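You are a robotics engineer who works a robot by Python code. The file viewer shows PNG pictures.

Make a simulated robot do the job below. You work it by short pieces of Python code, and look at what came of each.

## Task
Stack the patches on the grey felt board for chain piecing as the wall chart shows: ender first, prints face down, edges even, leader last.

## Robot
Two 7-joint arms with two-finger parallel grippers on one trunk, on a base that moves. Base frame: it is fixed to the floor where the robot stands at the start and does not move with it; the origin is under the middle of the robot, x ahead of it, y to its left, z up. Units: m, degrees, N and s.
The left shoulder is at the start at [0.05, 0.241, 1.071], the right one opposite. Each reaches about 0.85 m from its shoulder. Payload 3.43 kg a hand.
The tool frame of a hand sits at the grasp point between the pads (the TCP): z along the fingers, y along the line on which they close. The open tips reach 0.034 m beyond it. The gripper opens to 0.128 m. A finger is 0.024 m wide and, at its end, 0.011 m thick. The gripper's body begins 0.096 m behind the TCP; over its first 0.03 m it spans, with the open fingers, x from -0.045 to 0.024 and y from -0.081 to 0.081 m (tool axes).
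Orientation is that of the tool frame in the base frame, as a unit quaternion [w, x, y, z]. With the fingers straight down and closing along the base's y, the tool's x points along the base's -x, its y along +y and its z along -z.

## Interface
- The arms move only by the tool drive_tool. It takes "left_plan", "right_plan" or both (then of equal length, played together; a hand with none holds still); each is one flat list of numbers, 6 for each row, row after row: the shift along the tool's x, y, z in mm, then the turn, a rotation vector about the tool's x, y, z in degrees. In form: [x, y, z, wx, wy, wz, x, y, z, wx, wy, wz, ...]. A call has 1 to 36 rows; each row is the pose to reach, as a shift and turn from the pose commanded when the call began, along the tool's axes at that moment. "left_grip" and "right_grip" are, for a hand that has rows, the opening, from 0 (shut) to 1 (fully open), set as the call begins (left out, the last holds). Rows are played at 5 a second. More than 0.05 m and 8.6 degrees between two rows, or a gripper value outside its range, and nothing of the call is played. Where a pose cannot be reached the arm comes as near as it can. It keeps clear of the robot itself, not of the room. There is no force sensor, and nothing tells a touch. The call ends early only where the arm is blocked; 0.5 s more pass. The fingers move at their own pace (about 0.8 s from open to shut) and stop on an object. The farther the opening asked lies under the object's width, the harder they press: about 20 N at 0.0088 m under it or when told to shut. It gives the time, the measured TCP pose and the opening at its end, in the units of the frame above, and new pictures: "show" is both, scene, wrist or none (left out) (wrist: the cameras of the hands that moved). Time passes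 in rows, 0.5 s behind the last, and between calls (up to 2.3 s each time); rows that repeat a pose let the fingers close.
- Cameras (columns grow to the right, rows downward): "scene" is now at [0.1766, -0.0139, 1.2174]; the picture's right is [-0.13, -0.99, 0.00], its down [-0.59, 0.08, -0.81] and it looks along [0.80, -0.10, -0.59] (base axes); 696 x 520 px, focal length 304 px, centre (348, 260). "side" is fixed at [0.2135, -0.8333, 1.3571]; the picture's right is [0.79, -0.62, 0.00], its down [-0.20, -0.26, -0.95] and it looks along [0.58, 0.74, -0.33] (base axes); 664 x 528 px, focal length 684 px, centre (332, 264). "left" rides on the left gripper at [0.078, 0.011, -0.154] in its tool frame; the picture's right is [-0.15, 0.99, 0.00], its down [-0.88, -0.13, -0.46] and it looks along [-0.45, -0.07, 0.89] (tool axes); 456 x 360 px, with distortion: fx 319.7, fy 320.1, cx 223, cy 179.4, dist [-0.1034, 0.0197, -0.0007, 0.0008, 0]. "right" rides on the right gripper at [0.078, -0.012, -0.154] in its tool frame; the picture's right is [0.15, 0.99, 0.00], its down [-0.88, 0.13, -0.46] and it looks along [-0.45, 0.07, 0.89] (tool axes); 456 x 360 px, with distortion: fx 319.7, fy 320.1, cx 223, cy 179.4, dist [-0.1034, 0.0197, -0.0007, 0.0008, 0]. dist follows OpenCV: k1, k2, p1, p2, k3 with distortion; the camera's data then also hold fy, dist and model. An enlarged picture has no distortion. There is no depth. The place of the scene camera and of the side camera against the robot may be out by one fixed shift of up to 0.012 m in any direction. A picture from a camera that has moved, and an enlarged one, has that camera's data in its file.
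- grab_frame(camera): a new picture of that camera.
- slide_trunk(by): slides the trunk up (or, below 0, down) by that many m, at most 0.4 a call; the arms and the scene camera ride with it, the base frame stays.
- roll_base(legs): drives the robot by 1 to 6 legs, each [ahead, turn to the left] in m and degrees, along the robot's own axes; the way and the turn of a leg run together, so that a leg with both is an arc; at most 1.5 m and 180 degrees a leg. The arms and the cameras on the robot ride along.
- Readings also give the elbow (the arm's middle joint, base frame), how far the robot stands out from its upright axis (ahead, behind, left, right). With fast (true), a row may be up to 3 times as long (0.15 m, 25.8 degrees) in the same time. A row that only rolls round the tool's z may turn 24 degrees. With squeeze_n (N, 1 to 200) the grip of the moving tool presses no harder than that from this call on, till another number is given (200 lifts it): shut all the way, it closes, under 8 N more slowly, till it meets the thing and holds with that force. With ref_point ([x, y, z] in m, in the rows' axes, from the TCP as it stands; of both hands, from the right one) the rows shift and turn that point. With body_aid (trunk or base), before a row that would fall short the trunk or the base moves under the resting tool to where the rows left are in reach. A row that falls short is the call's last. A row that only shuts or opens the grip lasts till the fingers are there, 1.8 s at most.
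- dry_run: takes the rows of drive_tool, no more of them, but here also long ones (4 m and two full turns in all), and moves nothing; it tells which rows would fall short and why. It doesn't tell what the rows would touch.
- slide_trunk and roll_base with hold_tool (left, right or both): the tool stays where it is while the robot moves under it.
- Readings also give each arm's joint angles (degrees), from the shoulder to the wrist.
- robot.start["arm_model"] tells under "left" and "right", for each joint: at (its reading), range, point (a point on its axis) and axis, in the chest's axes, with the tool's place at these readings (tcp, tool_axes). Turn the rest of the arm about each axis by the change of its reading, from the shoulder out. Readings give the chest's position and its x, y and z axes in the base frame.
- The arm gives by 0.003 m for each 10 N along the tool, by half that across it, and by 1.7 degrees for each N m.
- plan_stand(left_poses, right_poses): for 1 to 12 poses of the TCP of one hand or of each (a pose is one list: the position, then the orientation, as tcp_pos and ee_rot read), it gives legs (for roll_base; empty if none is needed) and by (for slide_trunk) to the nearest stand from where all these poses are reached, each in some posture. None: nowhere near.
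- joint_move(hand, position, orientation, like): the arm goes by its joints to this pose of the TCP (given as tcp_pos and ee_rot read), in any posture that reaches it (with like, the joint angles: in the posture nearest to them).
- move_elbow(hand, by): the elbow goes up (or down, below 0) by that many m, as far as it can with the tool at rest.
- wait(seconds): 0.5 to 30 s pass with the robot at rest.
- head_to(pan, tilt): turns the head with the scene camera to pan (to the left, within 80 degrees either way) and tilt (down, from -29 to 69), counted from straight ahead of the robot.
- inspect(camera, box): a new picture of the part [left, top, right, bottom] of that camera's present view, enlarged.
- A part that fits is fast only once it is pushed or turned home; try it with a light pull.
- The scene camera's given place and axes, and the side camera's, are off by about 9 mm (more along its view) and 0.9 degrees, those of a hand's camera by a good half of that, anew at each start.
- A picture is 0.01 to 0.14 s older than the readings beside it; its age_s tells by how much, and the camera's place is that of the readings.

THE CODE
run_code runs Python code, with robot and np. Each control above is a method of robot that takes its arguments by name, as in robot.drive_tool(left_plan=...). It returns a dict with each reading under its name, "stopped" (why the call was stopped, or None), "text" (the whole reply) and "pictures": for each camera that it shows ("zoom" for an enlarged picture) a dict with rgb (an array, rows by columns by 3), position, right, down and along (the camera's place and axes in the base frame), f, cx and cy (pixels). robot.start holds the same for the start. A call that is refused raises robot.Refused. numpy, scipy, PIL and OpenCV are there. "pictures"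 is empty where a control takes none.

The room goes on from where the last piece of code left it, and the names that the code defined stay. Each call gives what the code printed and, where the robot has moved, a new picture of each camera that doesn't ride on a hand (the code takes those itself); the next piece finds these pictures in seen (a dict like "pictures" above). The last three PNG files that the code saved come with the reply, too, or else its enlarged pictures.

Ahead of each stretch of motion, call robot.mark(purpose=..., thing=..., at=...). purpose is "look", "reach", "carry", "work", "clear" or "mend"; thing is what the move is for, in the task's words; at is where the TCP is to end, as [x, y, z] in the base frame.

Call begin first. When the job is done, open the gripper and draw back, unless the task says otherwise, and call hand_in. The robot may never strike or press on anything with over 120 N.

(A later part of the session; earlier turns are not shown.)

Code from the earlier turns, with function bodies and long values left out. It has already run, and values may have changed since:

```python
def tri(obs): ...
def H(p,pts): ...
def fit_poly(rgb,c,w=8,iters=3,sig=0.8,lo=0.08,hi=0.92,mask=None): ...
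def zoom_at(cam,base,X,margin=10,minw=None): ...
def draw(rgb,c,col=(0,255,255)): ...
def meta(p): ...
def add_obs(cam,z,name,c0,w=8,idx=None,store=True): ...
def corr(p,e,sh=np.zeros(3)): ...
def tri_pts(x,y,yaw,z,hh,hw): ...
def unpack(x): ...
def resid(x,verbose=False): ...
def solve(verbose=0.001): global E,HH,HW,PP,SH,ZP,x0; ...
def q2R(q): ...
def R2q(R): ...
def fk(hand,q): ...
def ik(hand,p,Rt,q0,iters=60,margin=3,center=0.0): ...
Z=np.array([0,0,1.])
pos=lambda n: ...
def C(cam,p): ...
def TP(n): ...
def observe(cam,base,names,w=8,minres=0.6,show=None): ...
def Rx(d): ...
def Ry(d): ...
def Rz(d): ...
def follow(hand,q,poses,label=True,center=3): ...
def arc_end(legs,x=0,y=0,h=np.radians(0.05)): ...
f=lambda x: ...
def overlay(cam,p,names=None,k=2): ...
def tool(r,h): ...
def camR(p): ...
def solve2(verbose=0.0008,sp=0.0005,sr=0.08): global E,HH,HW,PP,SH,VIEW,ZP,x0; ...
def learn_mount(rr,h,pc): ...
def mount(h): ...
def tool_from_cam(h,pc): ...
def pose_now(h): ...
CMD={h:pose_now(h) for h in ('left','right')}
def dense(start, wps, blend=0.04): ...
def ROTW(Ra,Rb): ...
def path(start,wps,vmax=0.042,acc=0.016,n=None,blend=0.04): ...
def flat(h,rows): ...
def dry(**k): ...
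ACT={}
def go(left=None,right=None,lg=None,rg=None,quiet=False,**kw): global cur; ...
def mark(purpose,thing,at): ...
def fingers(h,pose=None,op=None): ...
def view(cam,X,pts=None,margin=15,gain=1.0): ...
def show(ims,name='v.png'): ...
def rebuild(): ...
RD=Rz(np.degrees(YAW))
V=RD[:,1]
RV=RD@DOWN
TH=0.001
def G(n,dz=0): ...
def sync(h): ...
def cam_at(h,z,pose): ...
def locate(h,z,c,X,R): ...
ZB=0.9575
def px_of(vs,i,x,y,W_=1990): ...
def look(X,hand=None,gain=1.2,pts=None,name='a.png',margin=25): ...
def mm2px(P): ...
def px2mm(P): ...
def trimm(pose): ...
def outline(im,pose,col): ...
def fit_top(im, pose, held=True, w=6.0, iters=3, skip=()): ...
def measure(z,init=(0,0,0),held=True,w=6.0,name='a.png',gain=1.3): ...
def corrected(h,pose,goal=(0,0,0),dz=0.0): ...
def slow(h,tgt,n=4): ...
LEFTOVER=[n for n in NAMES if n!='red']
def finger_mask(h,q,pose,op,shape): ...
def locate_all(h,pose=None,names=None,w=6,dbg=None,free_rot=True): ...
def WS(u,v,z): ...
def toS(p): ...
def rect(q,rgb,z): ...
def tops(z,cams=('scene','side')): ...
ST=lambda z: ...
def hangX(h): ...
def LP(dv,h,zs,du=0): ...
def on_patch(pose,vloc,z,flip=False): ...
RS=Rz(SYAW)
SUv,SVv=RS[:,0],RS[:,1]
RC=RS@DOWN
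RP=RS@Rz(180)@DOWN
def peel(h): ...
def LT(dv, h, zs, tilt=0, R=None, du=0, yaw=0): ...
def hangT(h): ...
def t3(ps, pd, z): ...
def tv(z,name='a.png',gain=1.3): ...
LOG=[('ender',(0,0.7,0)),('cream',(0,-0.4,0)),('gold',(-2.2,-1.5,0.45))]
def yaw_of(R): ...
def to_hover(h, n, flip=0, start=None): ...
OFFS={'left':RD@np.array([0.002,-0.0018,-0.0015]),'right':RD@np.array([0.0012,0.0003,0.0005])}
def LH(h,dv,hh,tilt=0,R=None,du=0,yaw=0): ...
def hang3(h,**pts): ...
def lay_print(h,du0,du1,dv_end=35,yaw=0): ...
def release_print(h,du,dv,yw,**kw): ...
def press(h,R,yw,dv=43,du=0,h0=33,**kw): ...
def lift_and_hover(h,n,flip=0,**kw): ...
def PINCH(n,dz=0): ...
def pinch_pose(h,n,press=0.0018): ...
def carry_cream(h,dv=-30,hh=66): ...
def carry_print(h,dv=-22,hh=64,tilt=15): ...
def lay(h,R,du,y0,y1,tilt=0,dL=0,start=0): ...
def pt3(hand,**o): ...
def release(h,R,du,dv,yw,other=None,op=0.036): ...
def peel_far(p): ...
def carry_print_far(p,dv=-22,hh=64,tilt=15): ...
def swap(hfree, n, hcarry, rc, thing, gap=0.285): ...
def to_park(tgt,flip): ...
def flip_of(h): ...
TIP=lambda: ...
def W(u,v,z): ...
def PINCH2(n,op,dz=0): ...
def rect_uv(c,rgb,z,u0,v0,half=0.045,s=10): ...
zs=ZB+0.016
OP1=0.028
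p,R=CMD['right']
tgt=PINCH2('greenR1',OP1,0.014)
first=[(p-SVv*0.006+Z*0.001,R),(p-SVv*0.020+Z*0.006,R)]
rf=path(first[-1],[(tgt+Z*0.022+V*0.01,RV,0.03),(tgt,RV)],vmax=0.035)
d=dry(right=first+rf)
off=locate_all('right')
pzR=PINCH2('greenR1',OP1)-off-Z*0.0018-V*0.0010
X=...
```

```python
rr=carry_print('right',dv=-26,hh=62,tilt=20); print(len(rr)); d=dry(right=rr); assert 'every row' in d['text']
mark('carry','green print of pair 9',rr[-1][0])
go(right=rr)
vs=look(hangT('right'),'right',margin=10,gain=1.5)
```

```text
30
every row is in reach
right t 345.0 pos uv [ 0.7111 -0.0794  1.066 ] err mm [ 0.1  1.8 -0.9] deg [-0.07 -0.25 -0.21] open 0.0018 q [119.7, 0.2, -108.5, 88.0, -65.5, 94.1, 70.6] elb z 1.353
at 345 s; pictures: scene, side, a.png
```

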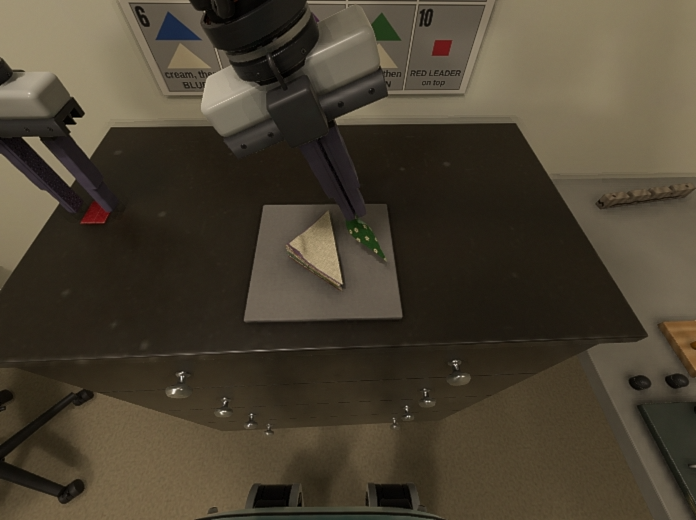

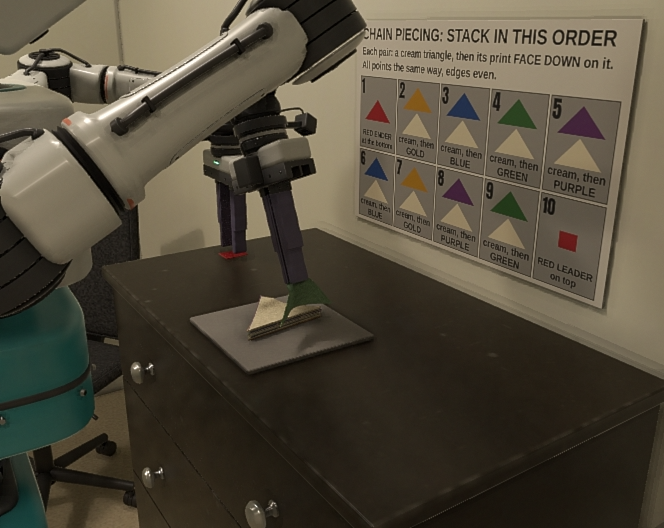

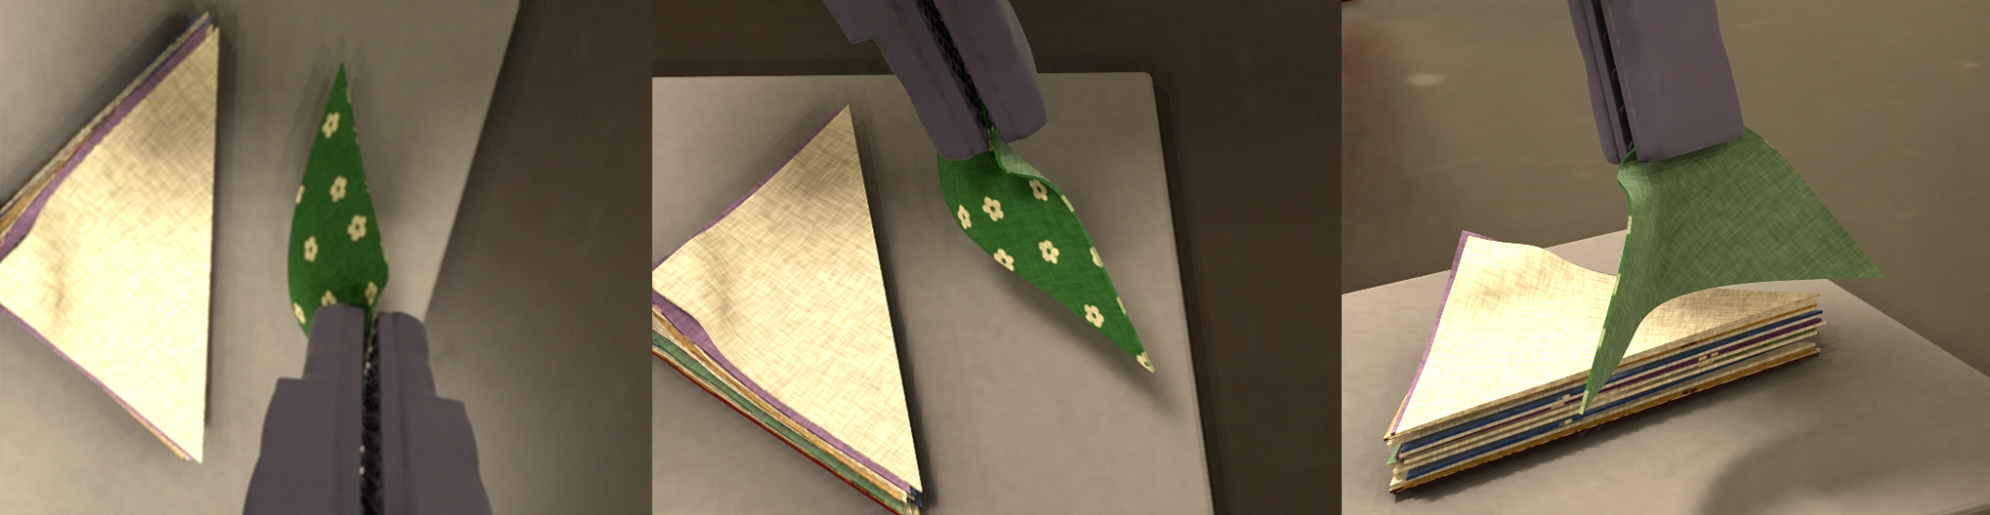

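```python
hang3('right',near={'s':(1155,374),'d':(1581,415)},far={'d':(1884,275),'h':(342,62)},mid={'s':(950,215),'h':(296,305)})
```

```text
near [-51.8 -31.8 -40.5] dist 73 res [0.2 0.2]
far [ 58.9  -2.2 -46.8] dist 75 res [0.6 0.6]
mid [ -1.    6.6 -37.3] dist 38 res [1.1 1.1]
at 345 s; pictures: none, as the robot has not moved
```

```python
import inspect as _i
print(zs, ZB, ZP, TH)
print(CMD)
vs=look(hangT('right'),'right',name='a.png')
```

```text
0.9735 0.9575 0.9505487343050683 0.001
{'left': (array([0.8225366 , 0.21795954, 0.99554873]), array([[-0.9964007 ,  0.08476822,  0.        ],
       [ 0.08476822,  0.9964007 ,  0.        ],
       [ 0.        ,  0.        , -1.        ]])), 'right': (array([ 0.70146502, -0.14118856,  1.06694955]), array([[ 9.99621097e-01,  2.58656552e-02,  9.41432859e-03],
       [ 2.75256553e-02, -9.39336569e-01, -3.41890551e-01],
       [ 4.92600965e-17,  3.42020143e-01, -9.39692621e-01]]))}
at 345 s; pictures: a.png
```

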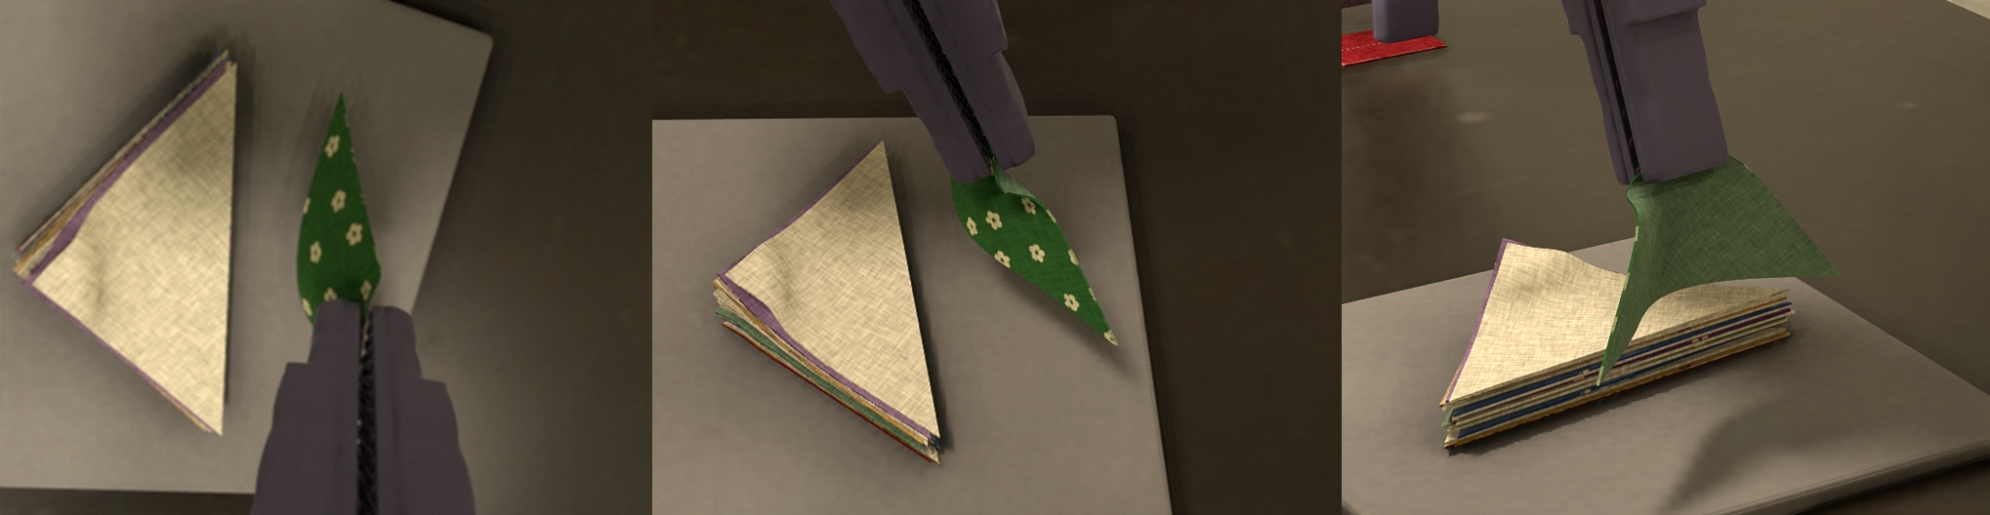

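```python
for l in (LOG.items() if isinstance(LOG,dict) else LOG): print(l)
print(OFFS)
print(RS, WS)
tv(zs)
```

```text
('ender', (0, 0.7, 0))
('cream', (0, -0.4, 0))
('gold', (-2.2, -1.5, 0.45))
('cream', (-2.3, -1.2, 0.7))
('blue', (1.6, -0.2, 2.6))
('cream', (0.2, -0.3, 0.5))
('green', (-1.4, 0.7, -0.1))
('cream', (1.8, -0.8, 1.3))
('purple', (0.3, 0.3, 0.75))
('cream', (0.8, -0.4, 1.0))
('blue', (1.3, -0.5, 0.4))
('cream', (-0.3, -0.3, 0.2))
('gold', (0, 0.3, -0.4))
('cream', (0, -0.7, 0.3))
('purple', (-0.3, -0.2, 1.6))
('cream', (-0.5, -0.8, 0.8))
{'left': array([ 0.00184022, -0.00196306, -0.0015    ]), 'right': array([0.00122111, 0.0001972 , 0.0005    ])}
[[ 0.9996211  -0.02752566  0.        ]
 [ 0.02752566  0.9996211   0.        ]
 [ 0.          0.          1.        ]] <function WS at 0x7f891a5bd080>
at 345 s; pictures: a.png
```

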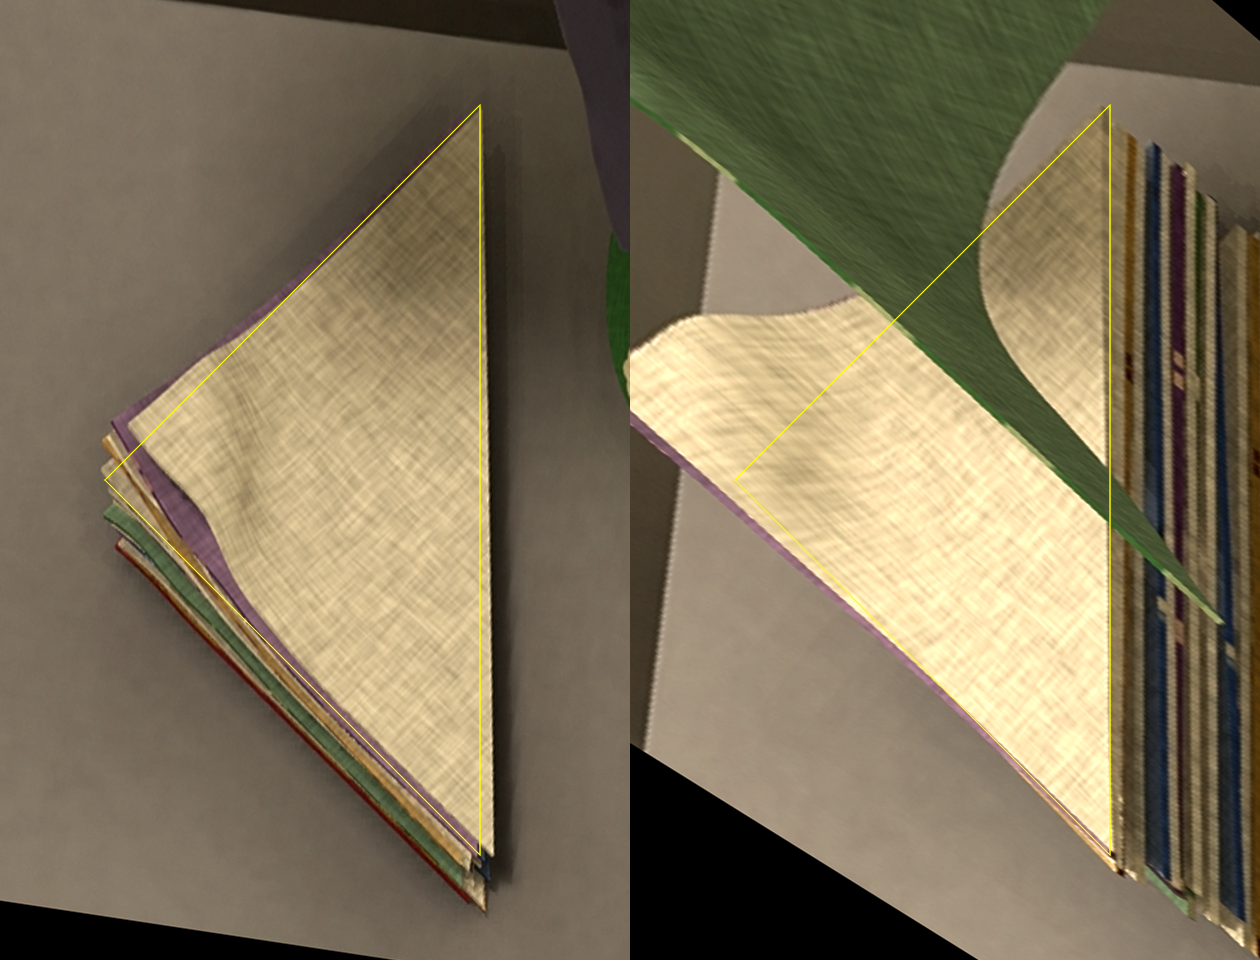

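```python
du=-1.4
seq=[(-29,54,27,-4),(-30,47,32,-6),(-28,39,34,-8),(-22,32.5,34,-10),(-13,30,33,-12),(-4,28.5,30,-13),(4,26,25,-14),(11,22.5,19,-14.5),(16,19,13,-15)]
rows=[LH('right',dv,h,t,RP,du,yw) for dv,h,t,yw in seq]
d=dry(right=rows)
if 'every row' in d['text']:
    mark('carry','last green print, face down on the stack',LH('right',30,14.3,0,RP,du,-15)[0])
    go(right=rows)
    vs=look(ST(zs),'right',name='a.png'); tv(zs+0.001,'b.png')
```

```text
every row is in reach
right t 347.4 pos uv [ 0.708  -0.045   1.0254] err mm [ 0.8 -1.4  0.3] deg [ 0.26 -0.24 -0.2 ] open 0.0018 q [114.8, -1.8, -109.5, 84.8, -63.8, 86.6, 85.0] elb z 1.3294
at 348 s; pictures: scene, side, a.png, b.png
```

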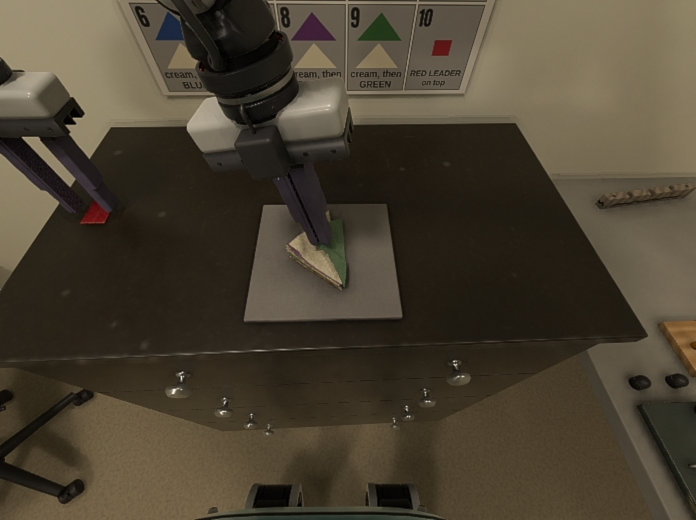

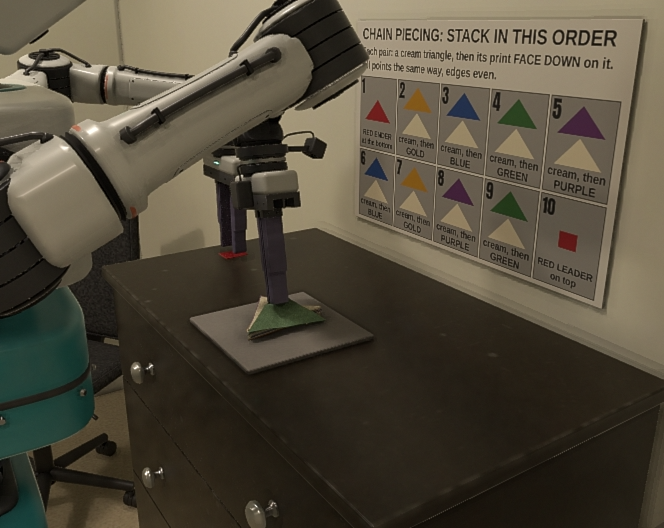

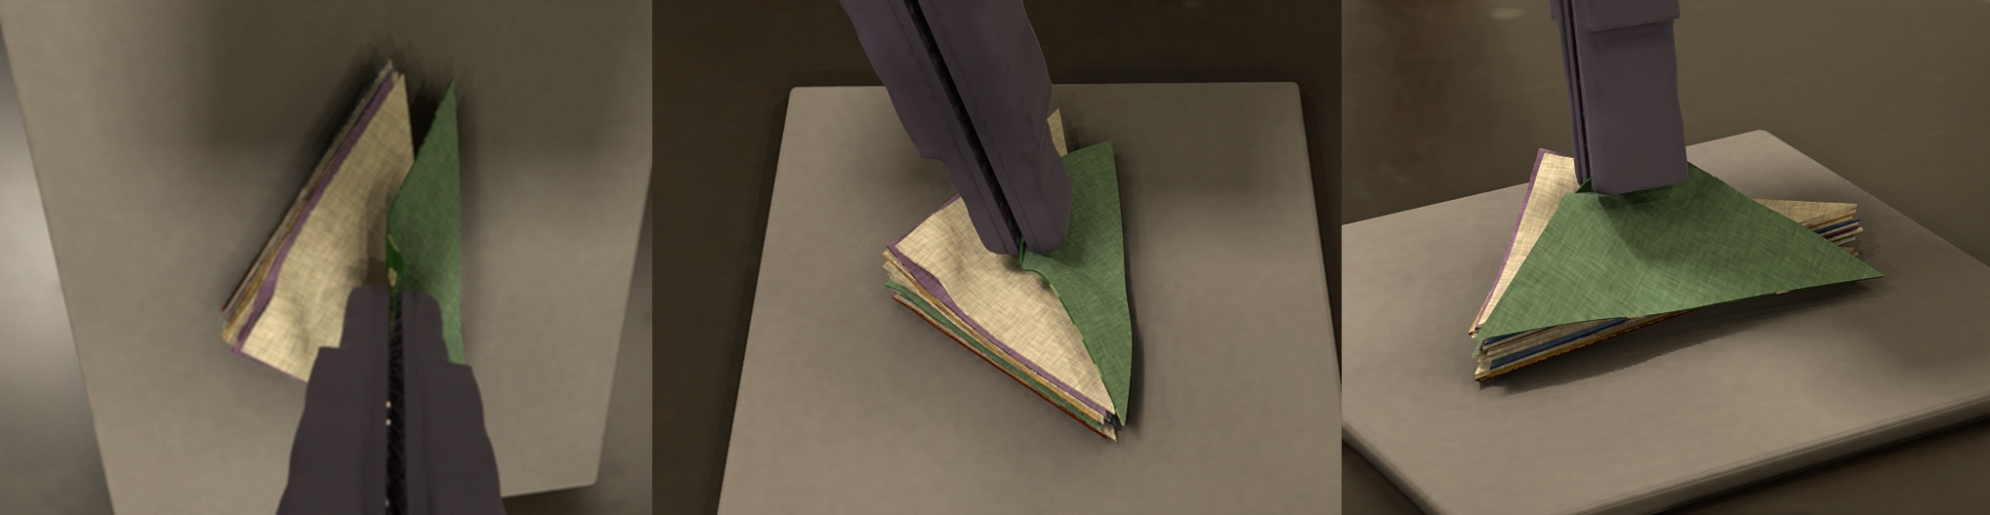

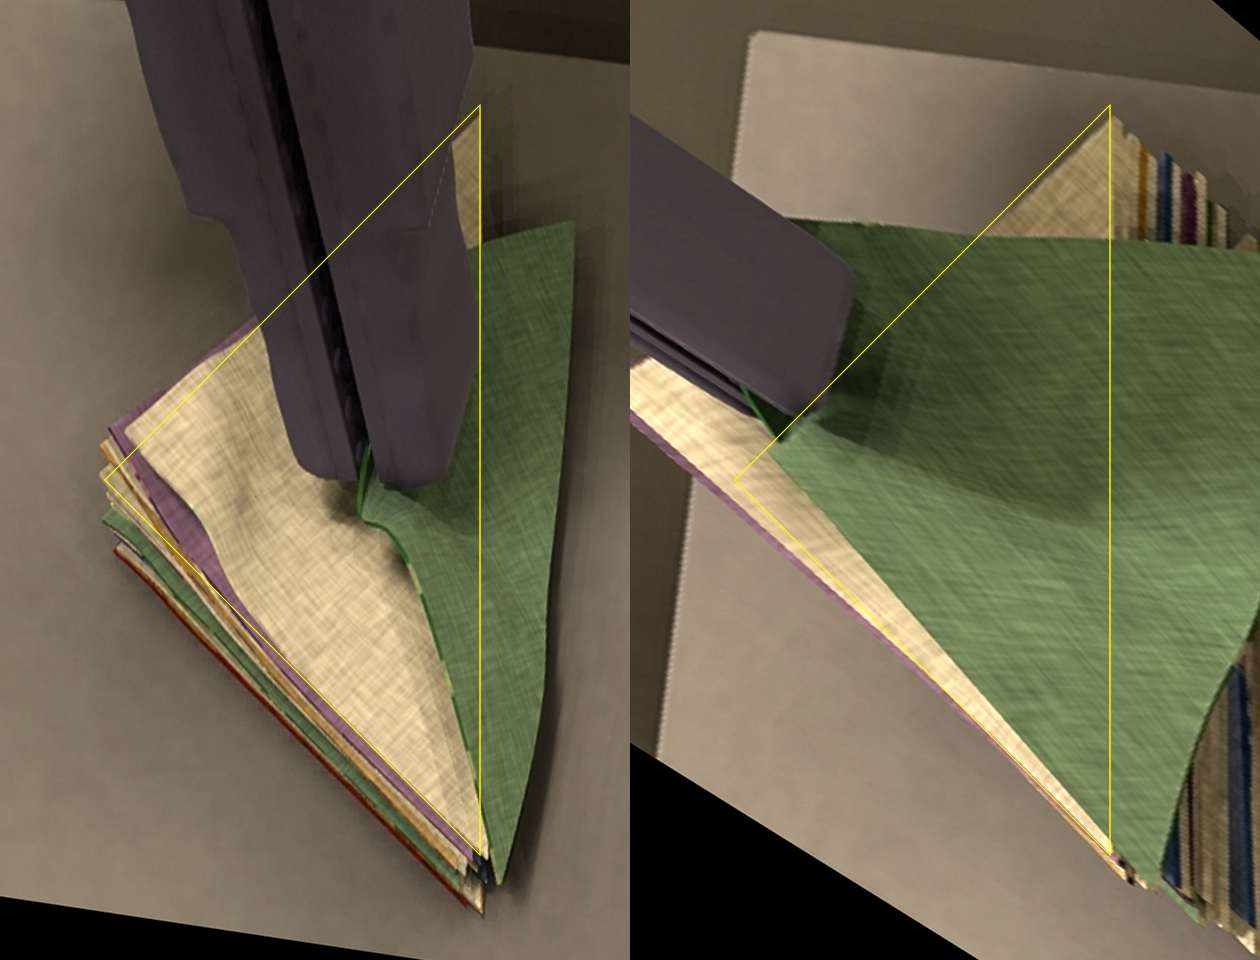

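```python
pt3('right',h=(455,80),s=(1112,142),d=(1884,276))
pt3('right',s=(1125,427),d=(1474,346))
pt3('right',h=(403,73),s=(1058,108),d=(1857,205))
pt3('right',h=(241,347),s=(895,247),d=(1545,153))
```

```text
[ 56.4 -18.  -13.8] [0.5 0.5 0.4]
[-66.   -3.8  -2.5] [0.1 0.1]
[62.   0.2 -0.1] [0.4 0.1 0.4]
[-1.  58.  13.1] [0.7 0.5 0.6]
at 348 s; pictures: none, as the robot has not moved
```

```python
seq=[(17.5,18,11,-11.5),(19.5,16.8,8,-7.5),(21,15.8,5,-4.5)]
rows=[LH('right',dv,h,t,RP,du,yw) for dv,h,t,yw in seq]
go(right=rows)
vs=look(ST(zs),'right',name='a.png'); tv(zs+0.001,'b.png')
```

```text
right t 348.6 pos uv [ 0.7065 -0.0418  1.0228] err mm [1.1 1.5 0.1] deg [-0.01  0.2  -0.05] open 0.0018 q [113.5, 4.6, -107.0, 91.7, -67.3, 80.5, 76.4] elb z 1.3237
at 349 s; pictures: scene, side, a.png, b.png
```

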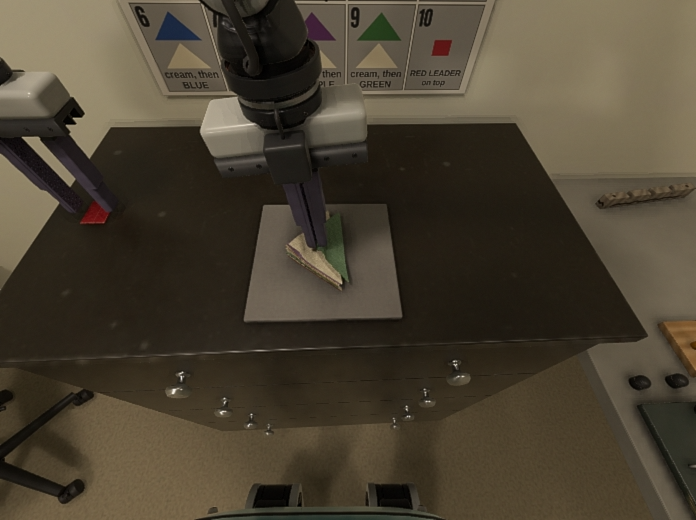

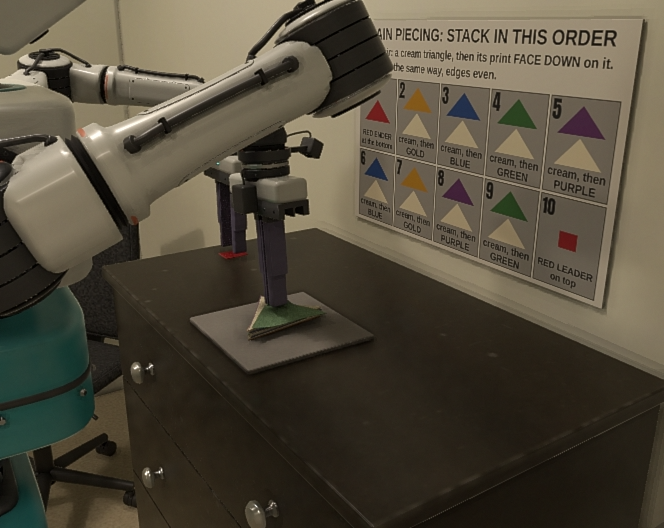

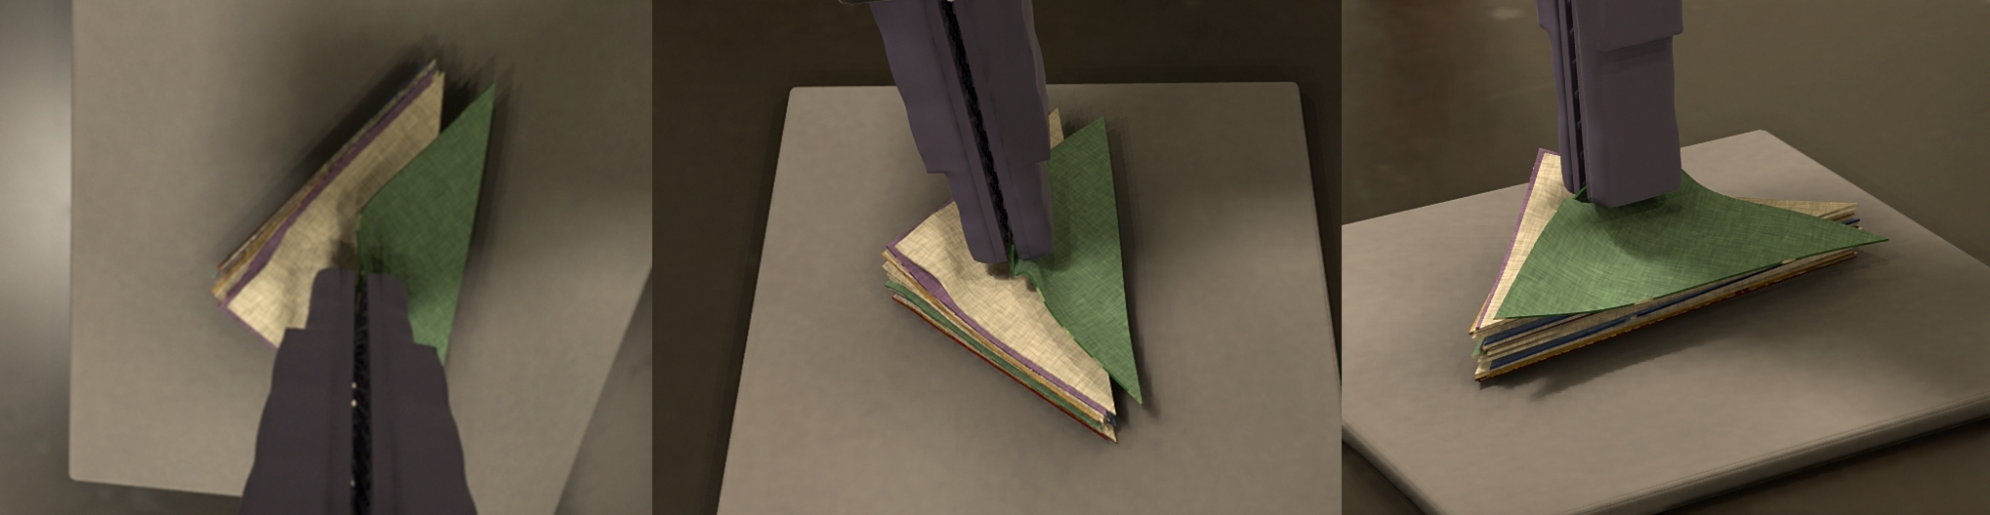

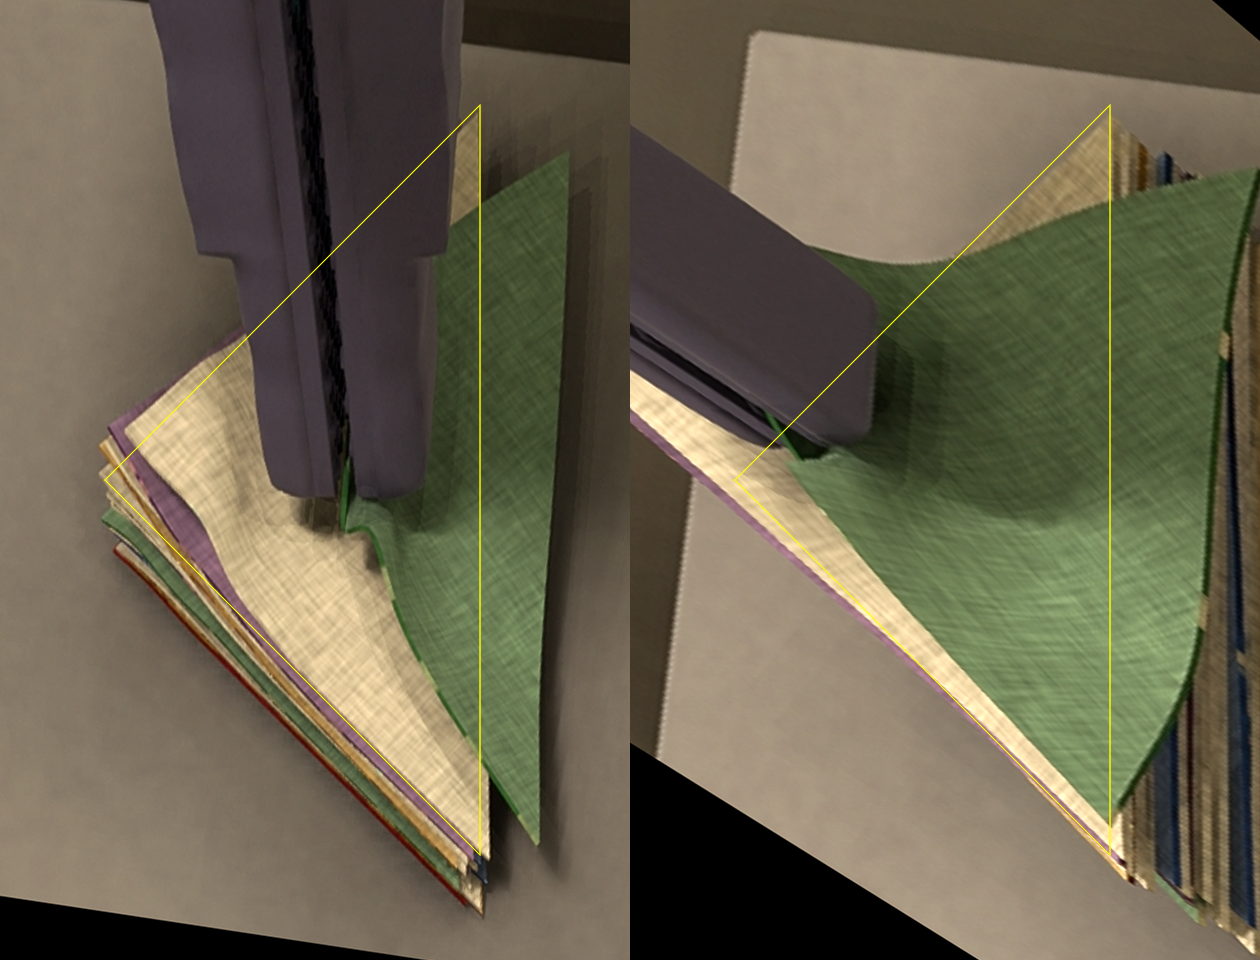

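```python
pt3('right',h=(495,83),s=(1103,117),d=(1889,240))
pt3('right',s=(1141,404),d=(1496,317))
pt3('right',h=(443,71),s=(1058,108),d=(1857,205))
# long edge mid points
```

```text
[ 59.6 -15.8  -4.4] [0.5 0.5 0. ]
[-63.1  -9.1   6.1] [0.5 0.5]
[61.8 -0.   0.1] [0.5 0.2 0.4]
at 349 s; pictures: none, as the robot has not moved
```

```python
seq=[(23.5,15.8,3,-3.5),(27,16,1,-2.5),(30,16,0,-2)]
du=-1.5
rows=[LH('right',dv,h,t,RP,du,yw) for dv,h,t,yw in seq]
go(right=rows)
vs=look(ST(zs),'right',name='a.png'); tv(zs+0.001,'b.png')
```

```text
right t 349.7 pos uv [ 0.7064 -0.036   1.0219] err mm [ 1.9  1.3 -1.1] deg [0.07 0.19 0.09] open 0.0018 q [112.3, 7.7, -105.4, 93.9, -68.0, 77.2, 73.8] elb z 1.3196
at 350 s; pictures: scene, side, a.png, b.png
```

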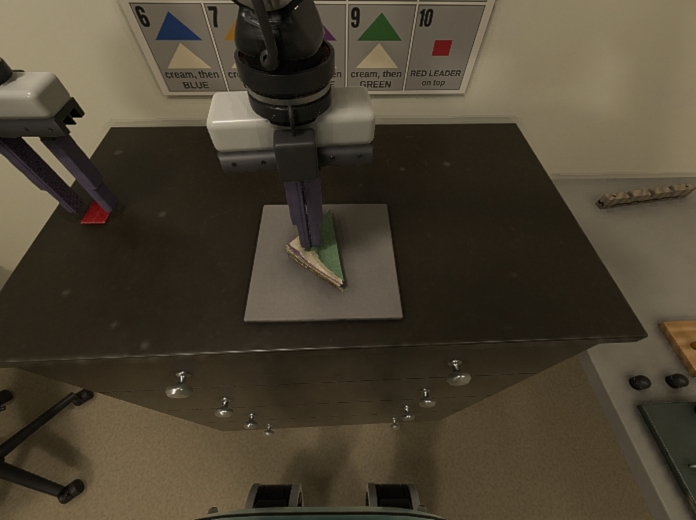

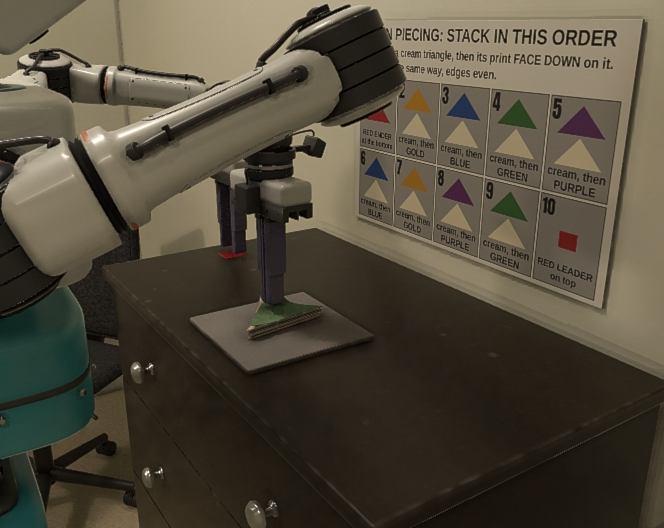

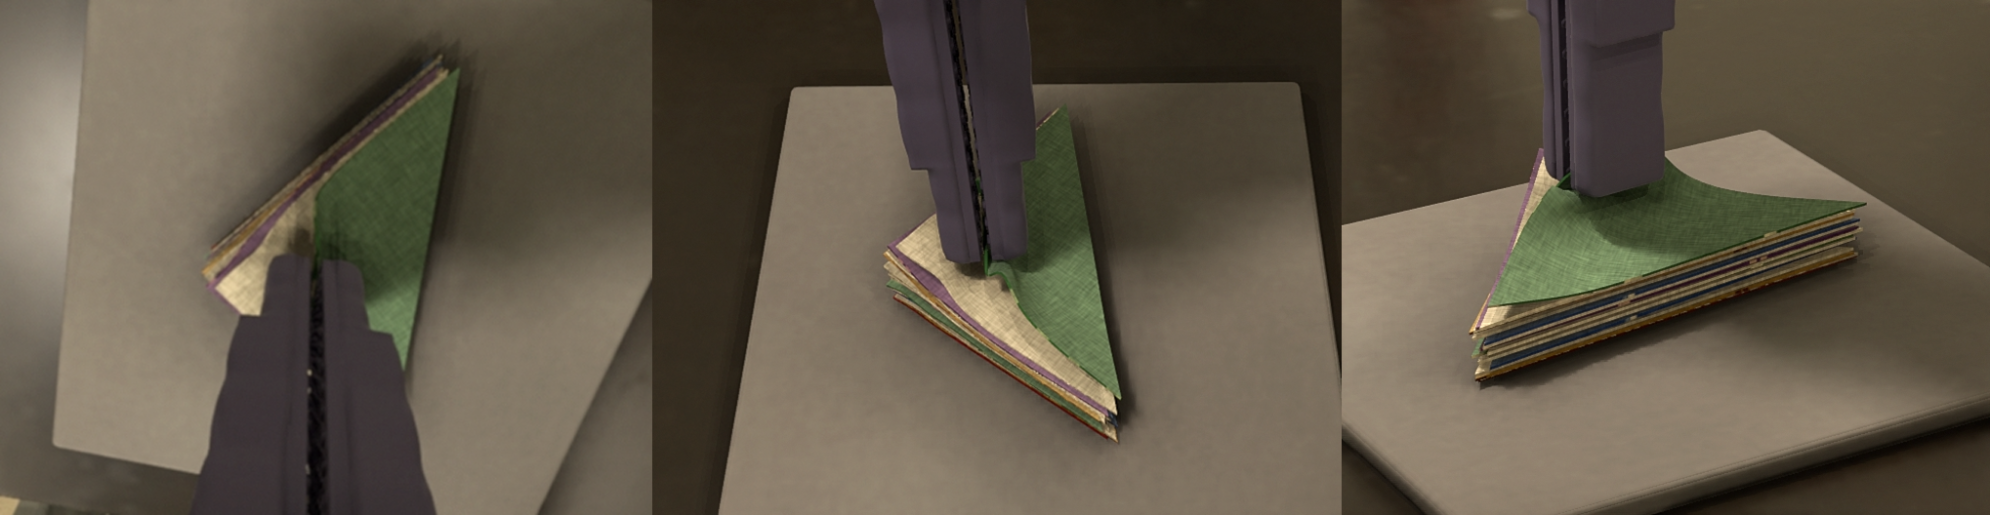

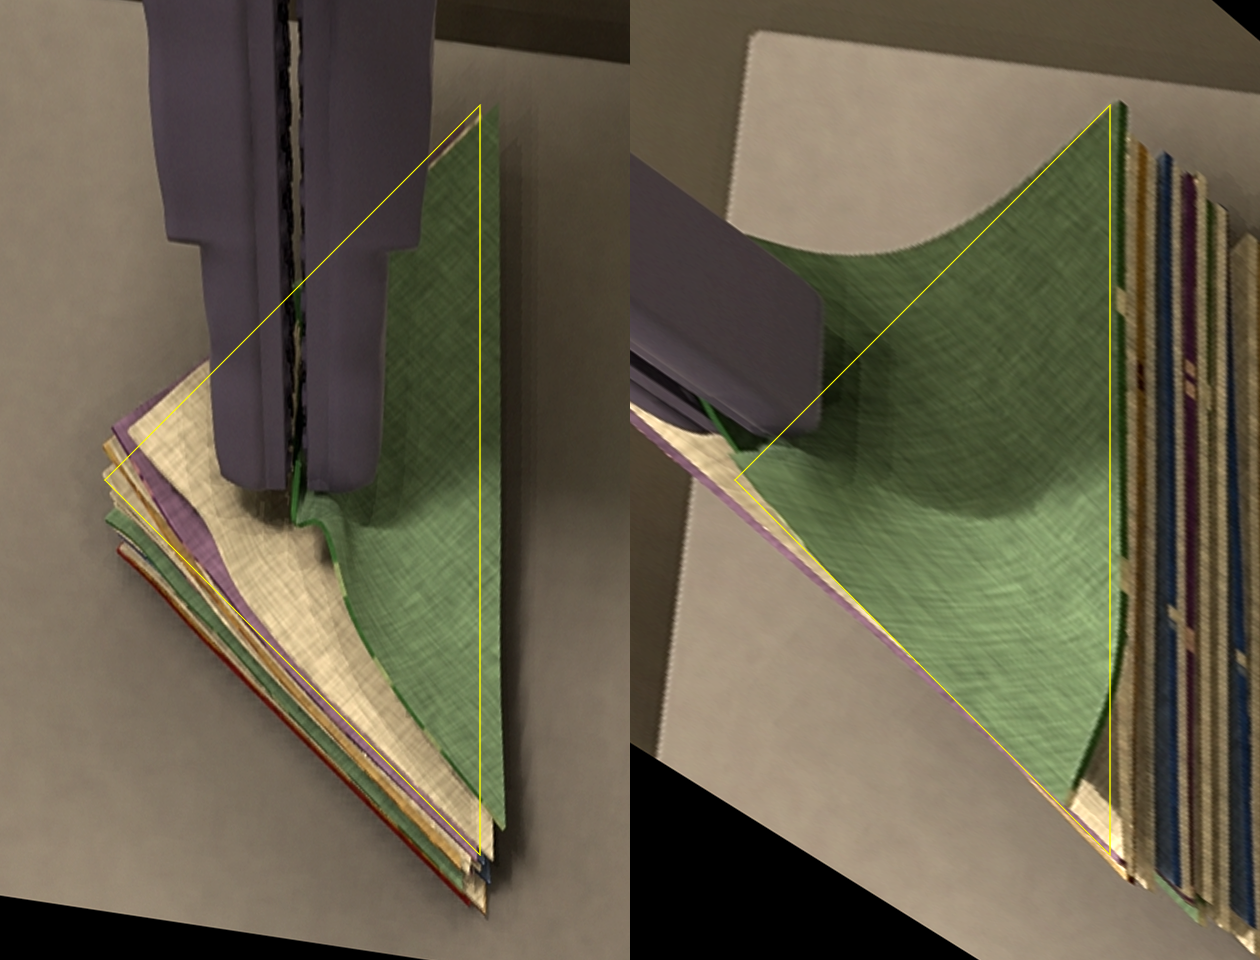

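```python
pt3('right',h=(459,67),s=(1063,105),d=(1866,203))
pt3('right',s=(1120,399),d=(1489,305))
seq=[(32,16,0,-2.3),(33.6,16,0,-2.5)]
rows=[LH('right',dv,h,t,RP,du,yw) for dv,h,t,yw in seq]
go(right=rows)
vs=look(ST(zs),'right',name='a.png'); measure(zs+0.001,(0,0.5,0),name='b.png')
```

```text
[62.2 -2.5  1.2] [0.6 0.7 0.2]
[-61.2  -3.4   6.9] [0.4 0.4]
right t 350.4 pos uv [ 0.7047 -0.0337  1.0225] err mm [ 0.6  0.  -0.5] deg [-0.1   0.15  0.04] open 0.0018 q [112.3, 7.0, -105.5, 93.5, -68.0, 77.0, 74.7] elb z 1.3197
scene u,v,yaw [-0.76 -0.63  1.64] inliers [0.98, 1.0, 0.0]
side u,v,yaw [3.2  1.92 0.53] inliers [0.88, 0.52, 0.57]
at 350 s; pictures: scene, side, a.png, b.png
```

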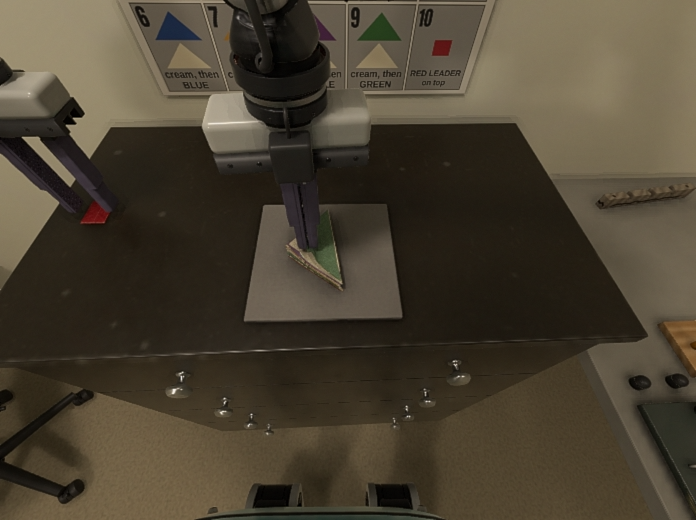

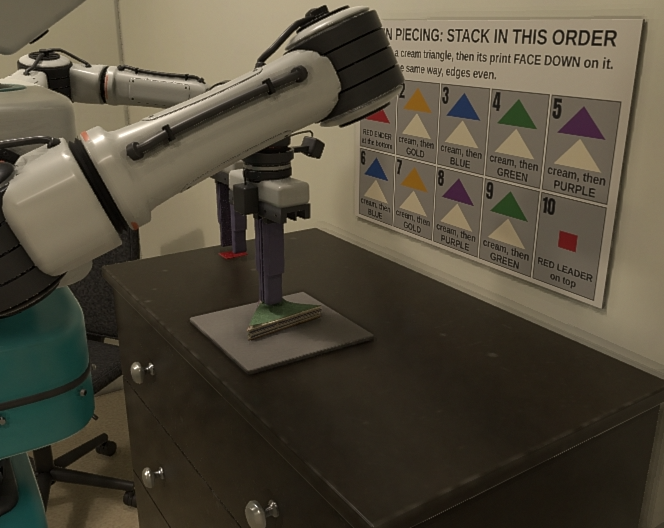

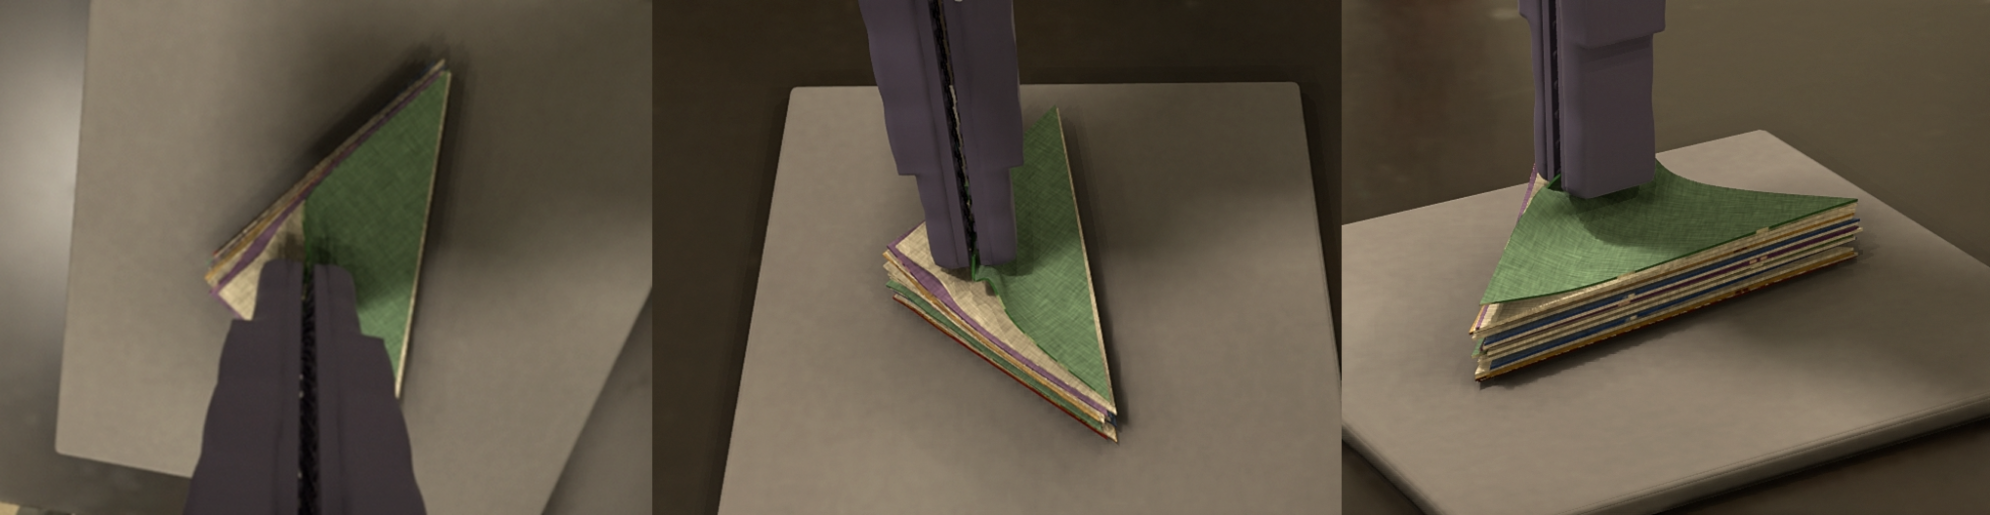

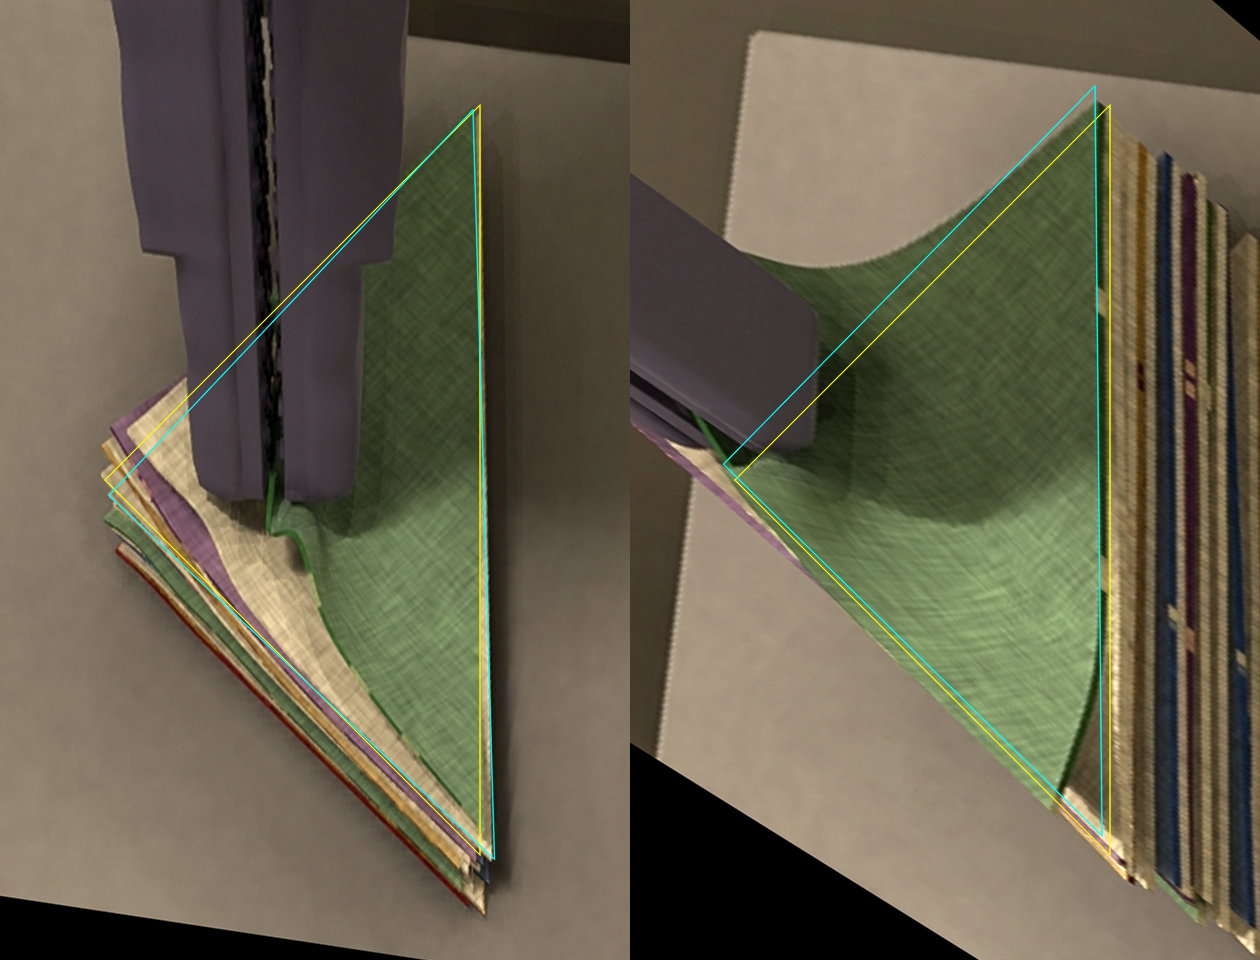

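```python
p,R_=CMD['right']
rows=[(p,R_),(p+Z*0.002,R_),LH('right',33.8,29,0,RP,du,-2.5),LH('right',33,42,0,RP,du,-2)]
mark('clear','last green print',rows[-1][0])
go(right=rows,rg=0.032)
vs=look(ST(zs),'right',name='a.png'); measure(zs+0.001,(0,0.5,0),held=False,name='b.png')
```

```text
right t 352.1 pos uv [ 0.7074 -0.0325  1.0498] err mm [3.3 1.8 0.8] deg [0.05 0.11 0.1 ] open 0.0317 q [114.4, 7.4, -103.2, 92.4, -65.8, 80.0, 73.2] elb z 1.3279
scene u,v,yaw [ 1.71 -0.73  1.71] inliers [0.83, 0.54, 0.59]
side u,v,yaw [1.33 1.76 0.88] inliers [1.0, 0.67, 0.56]
at 352 s; pictures: scene, side, a.png, b.png
```

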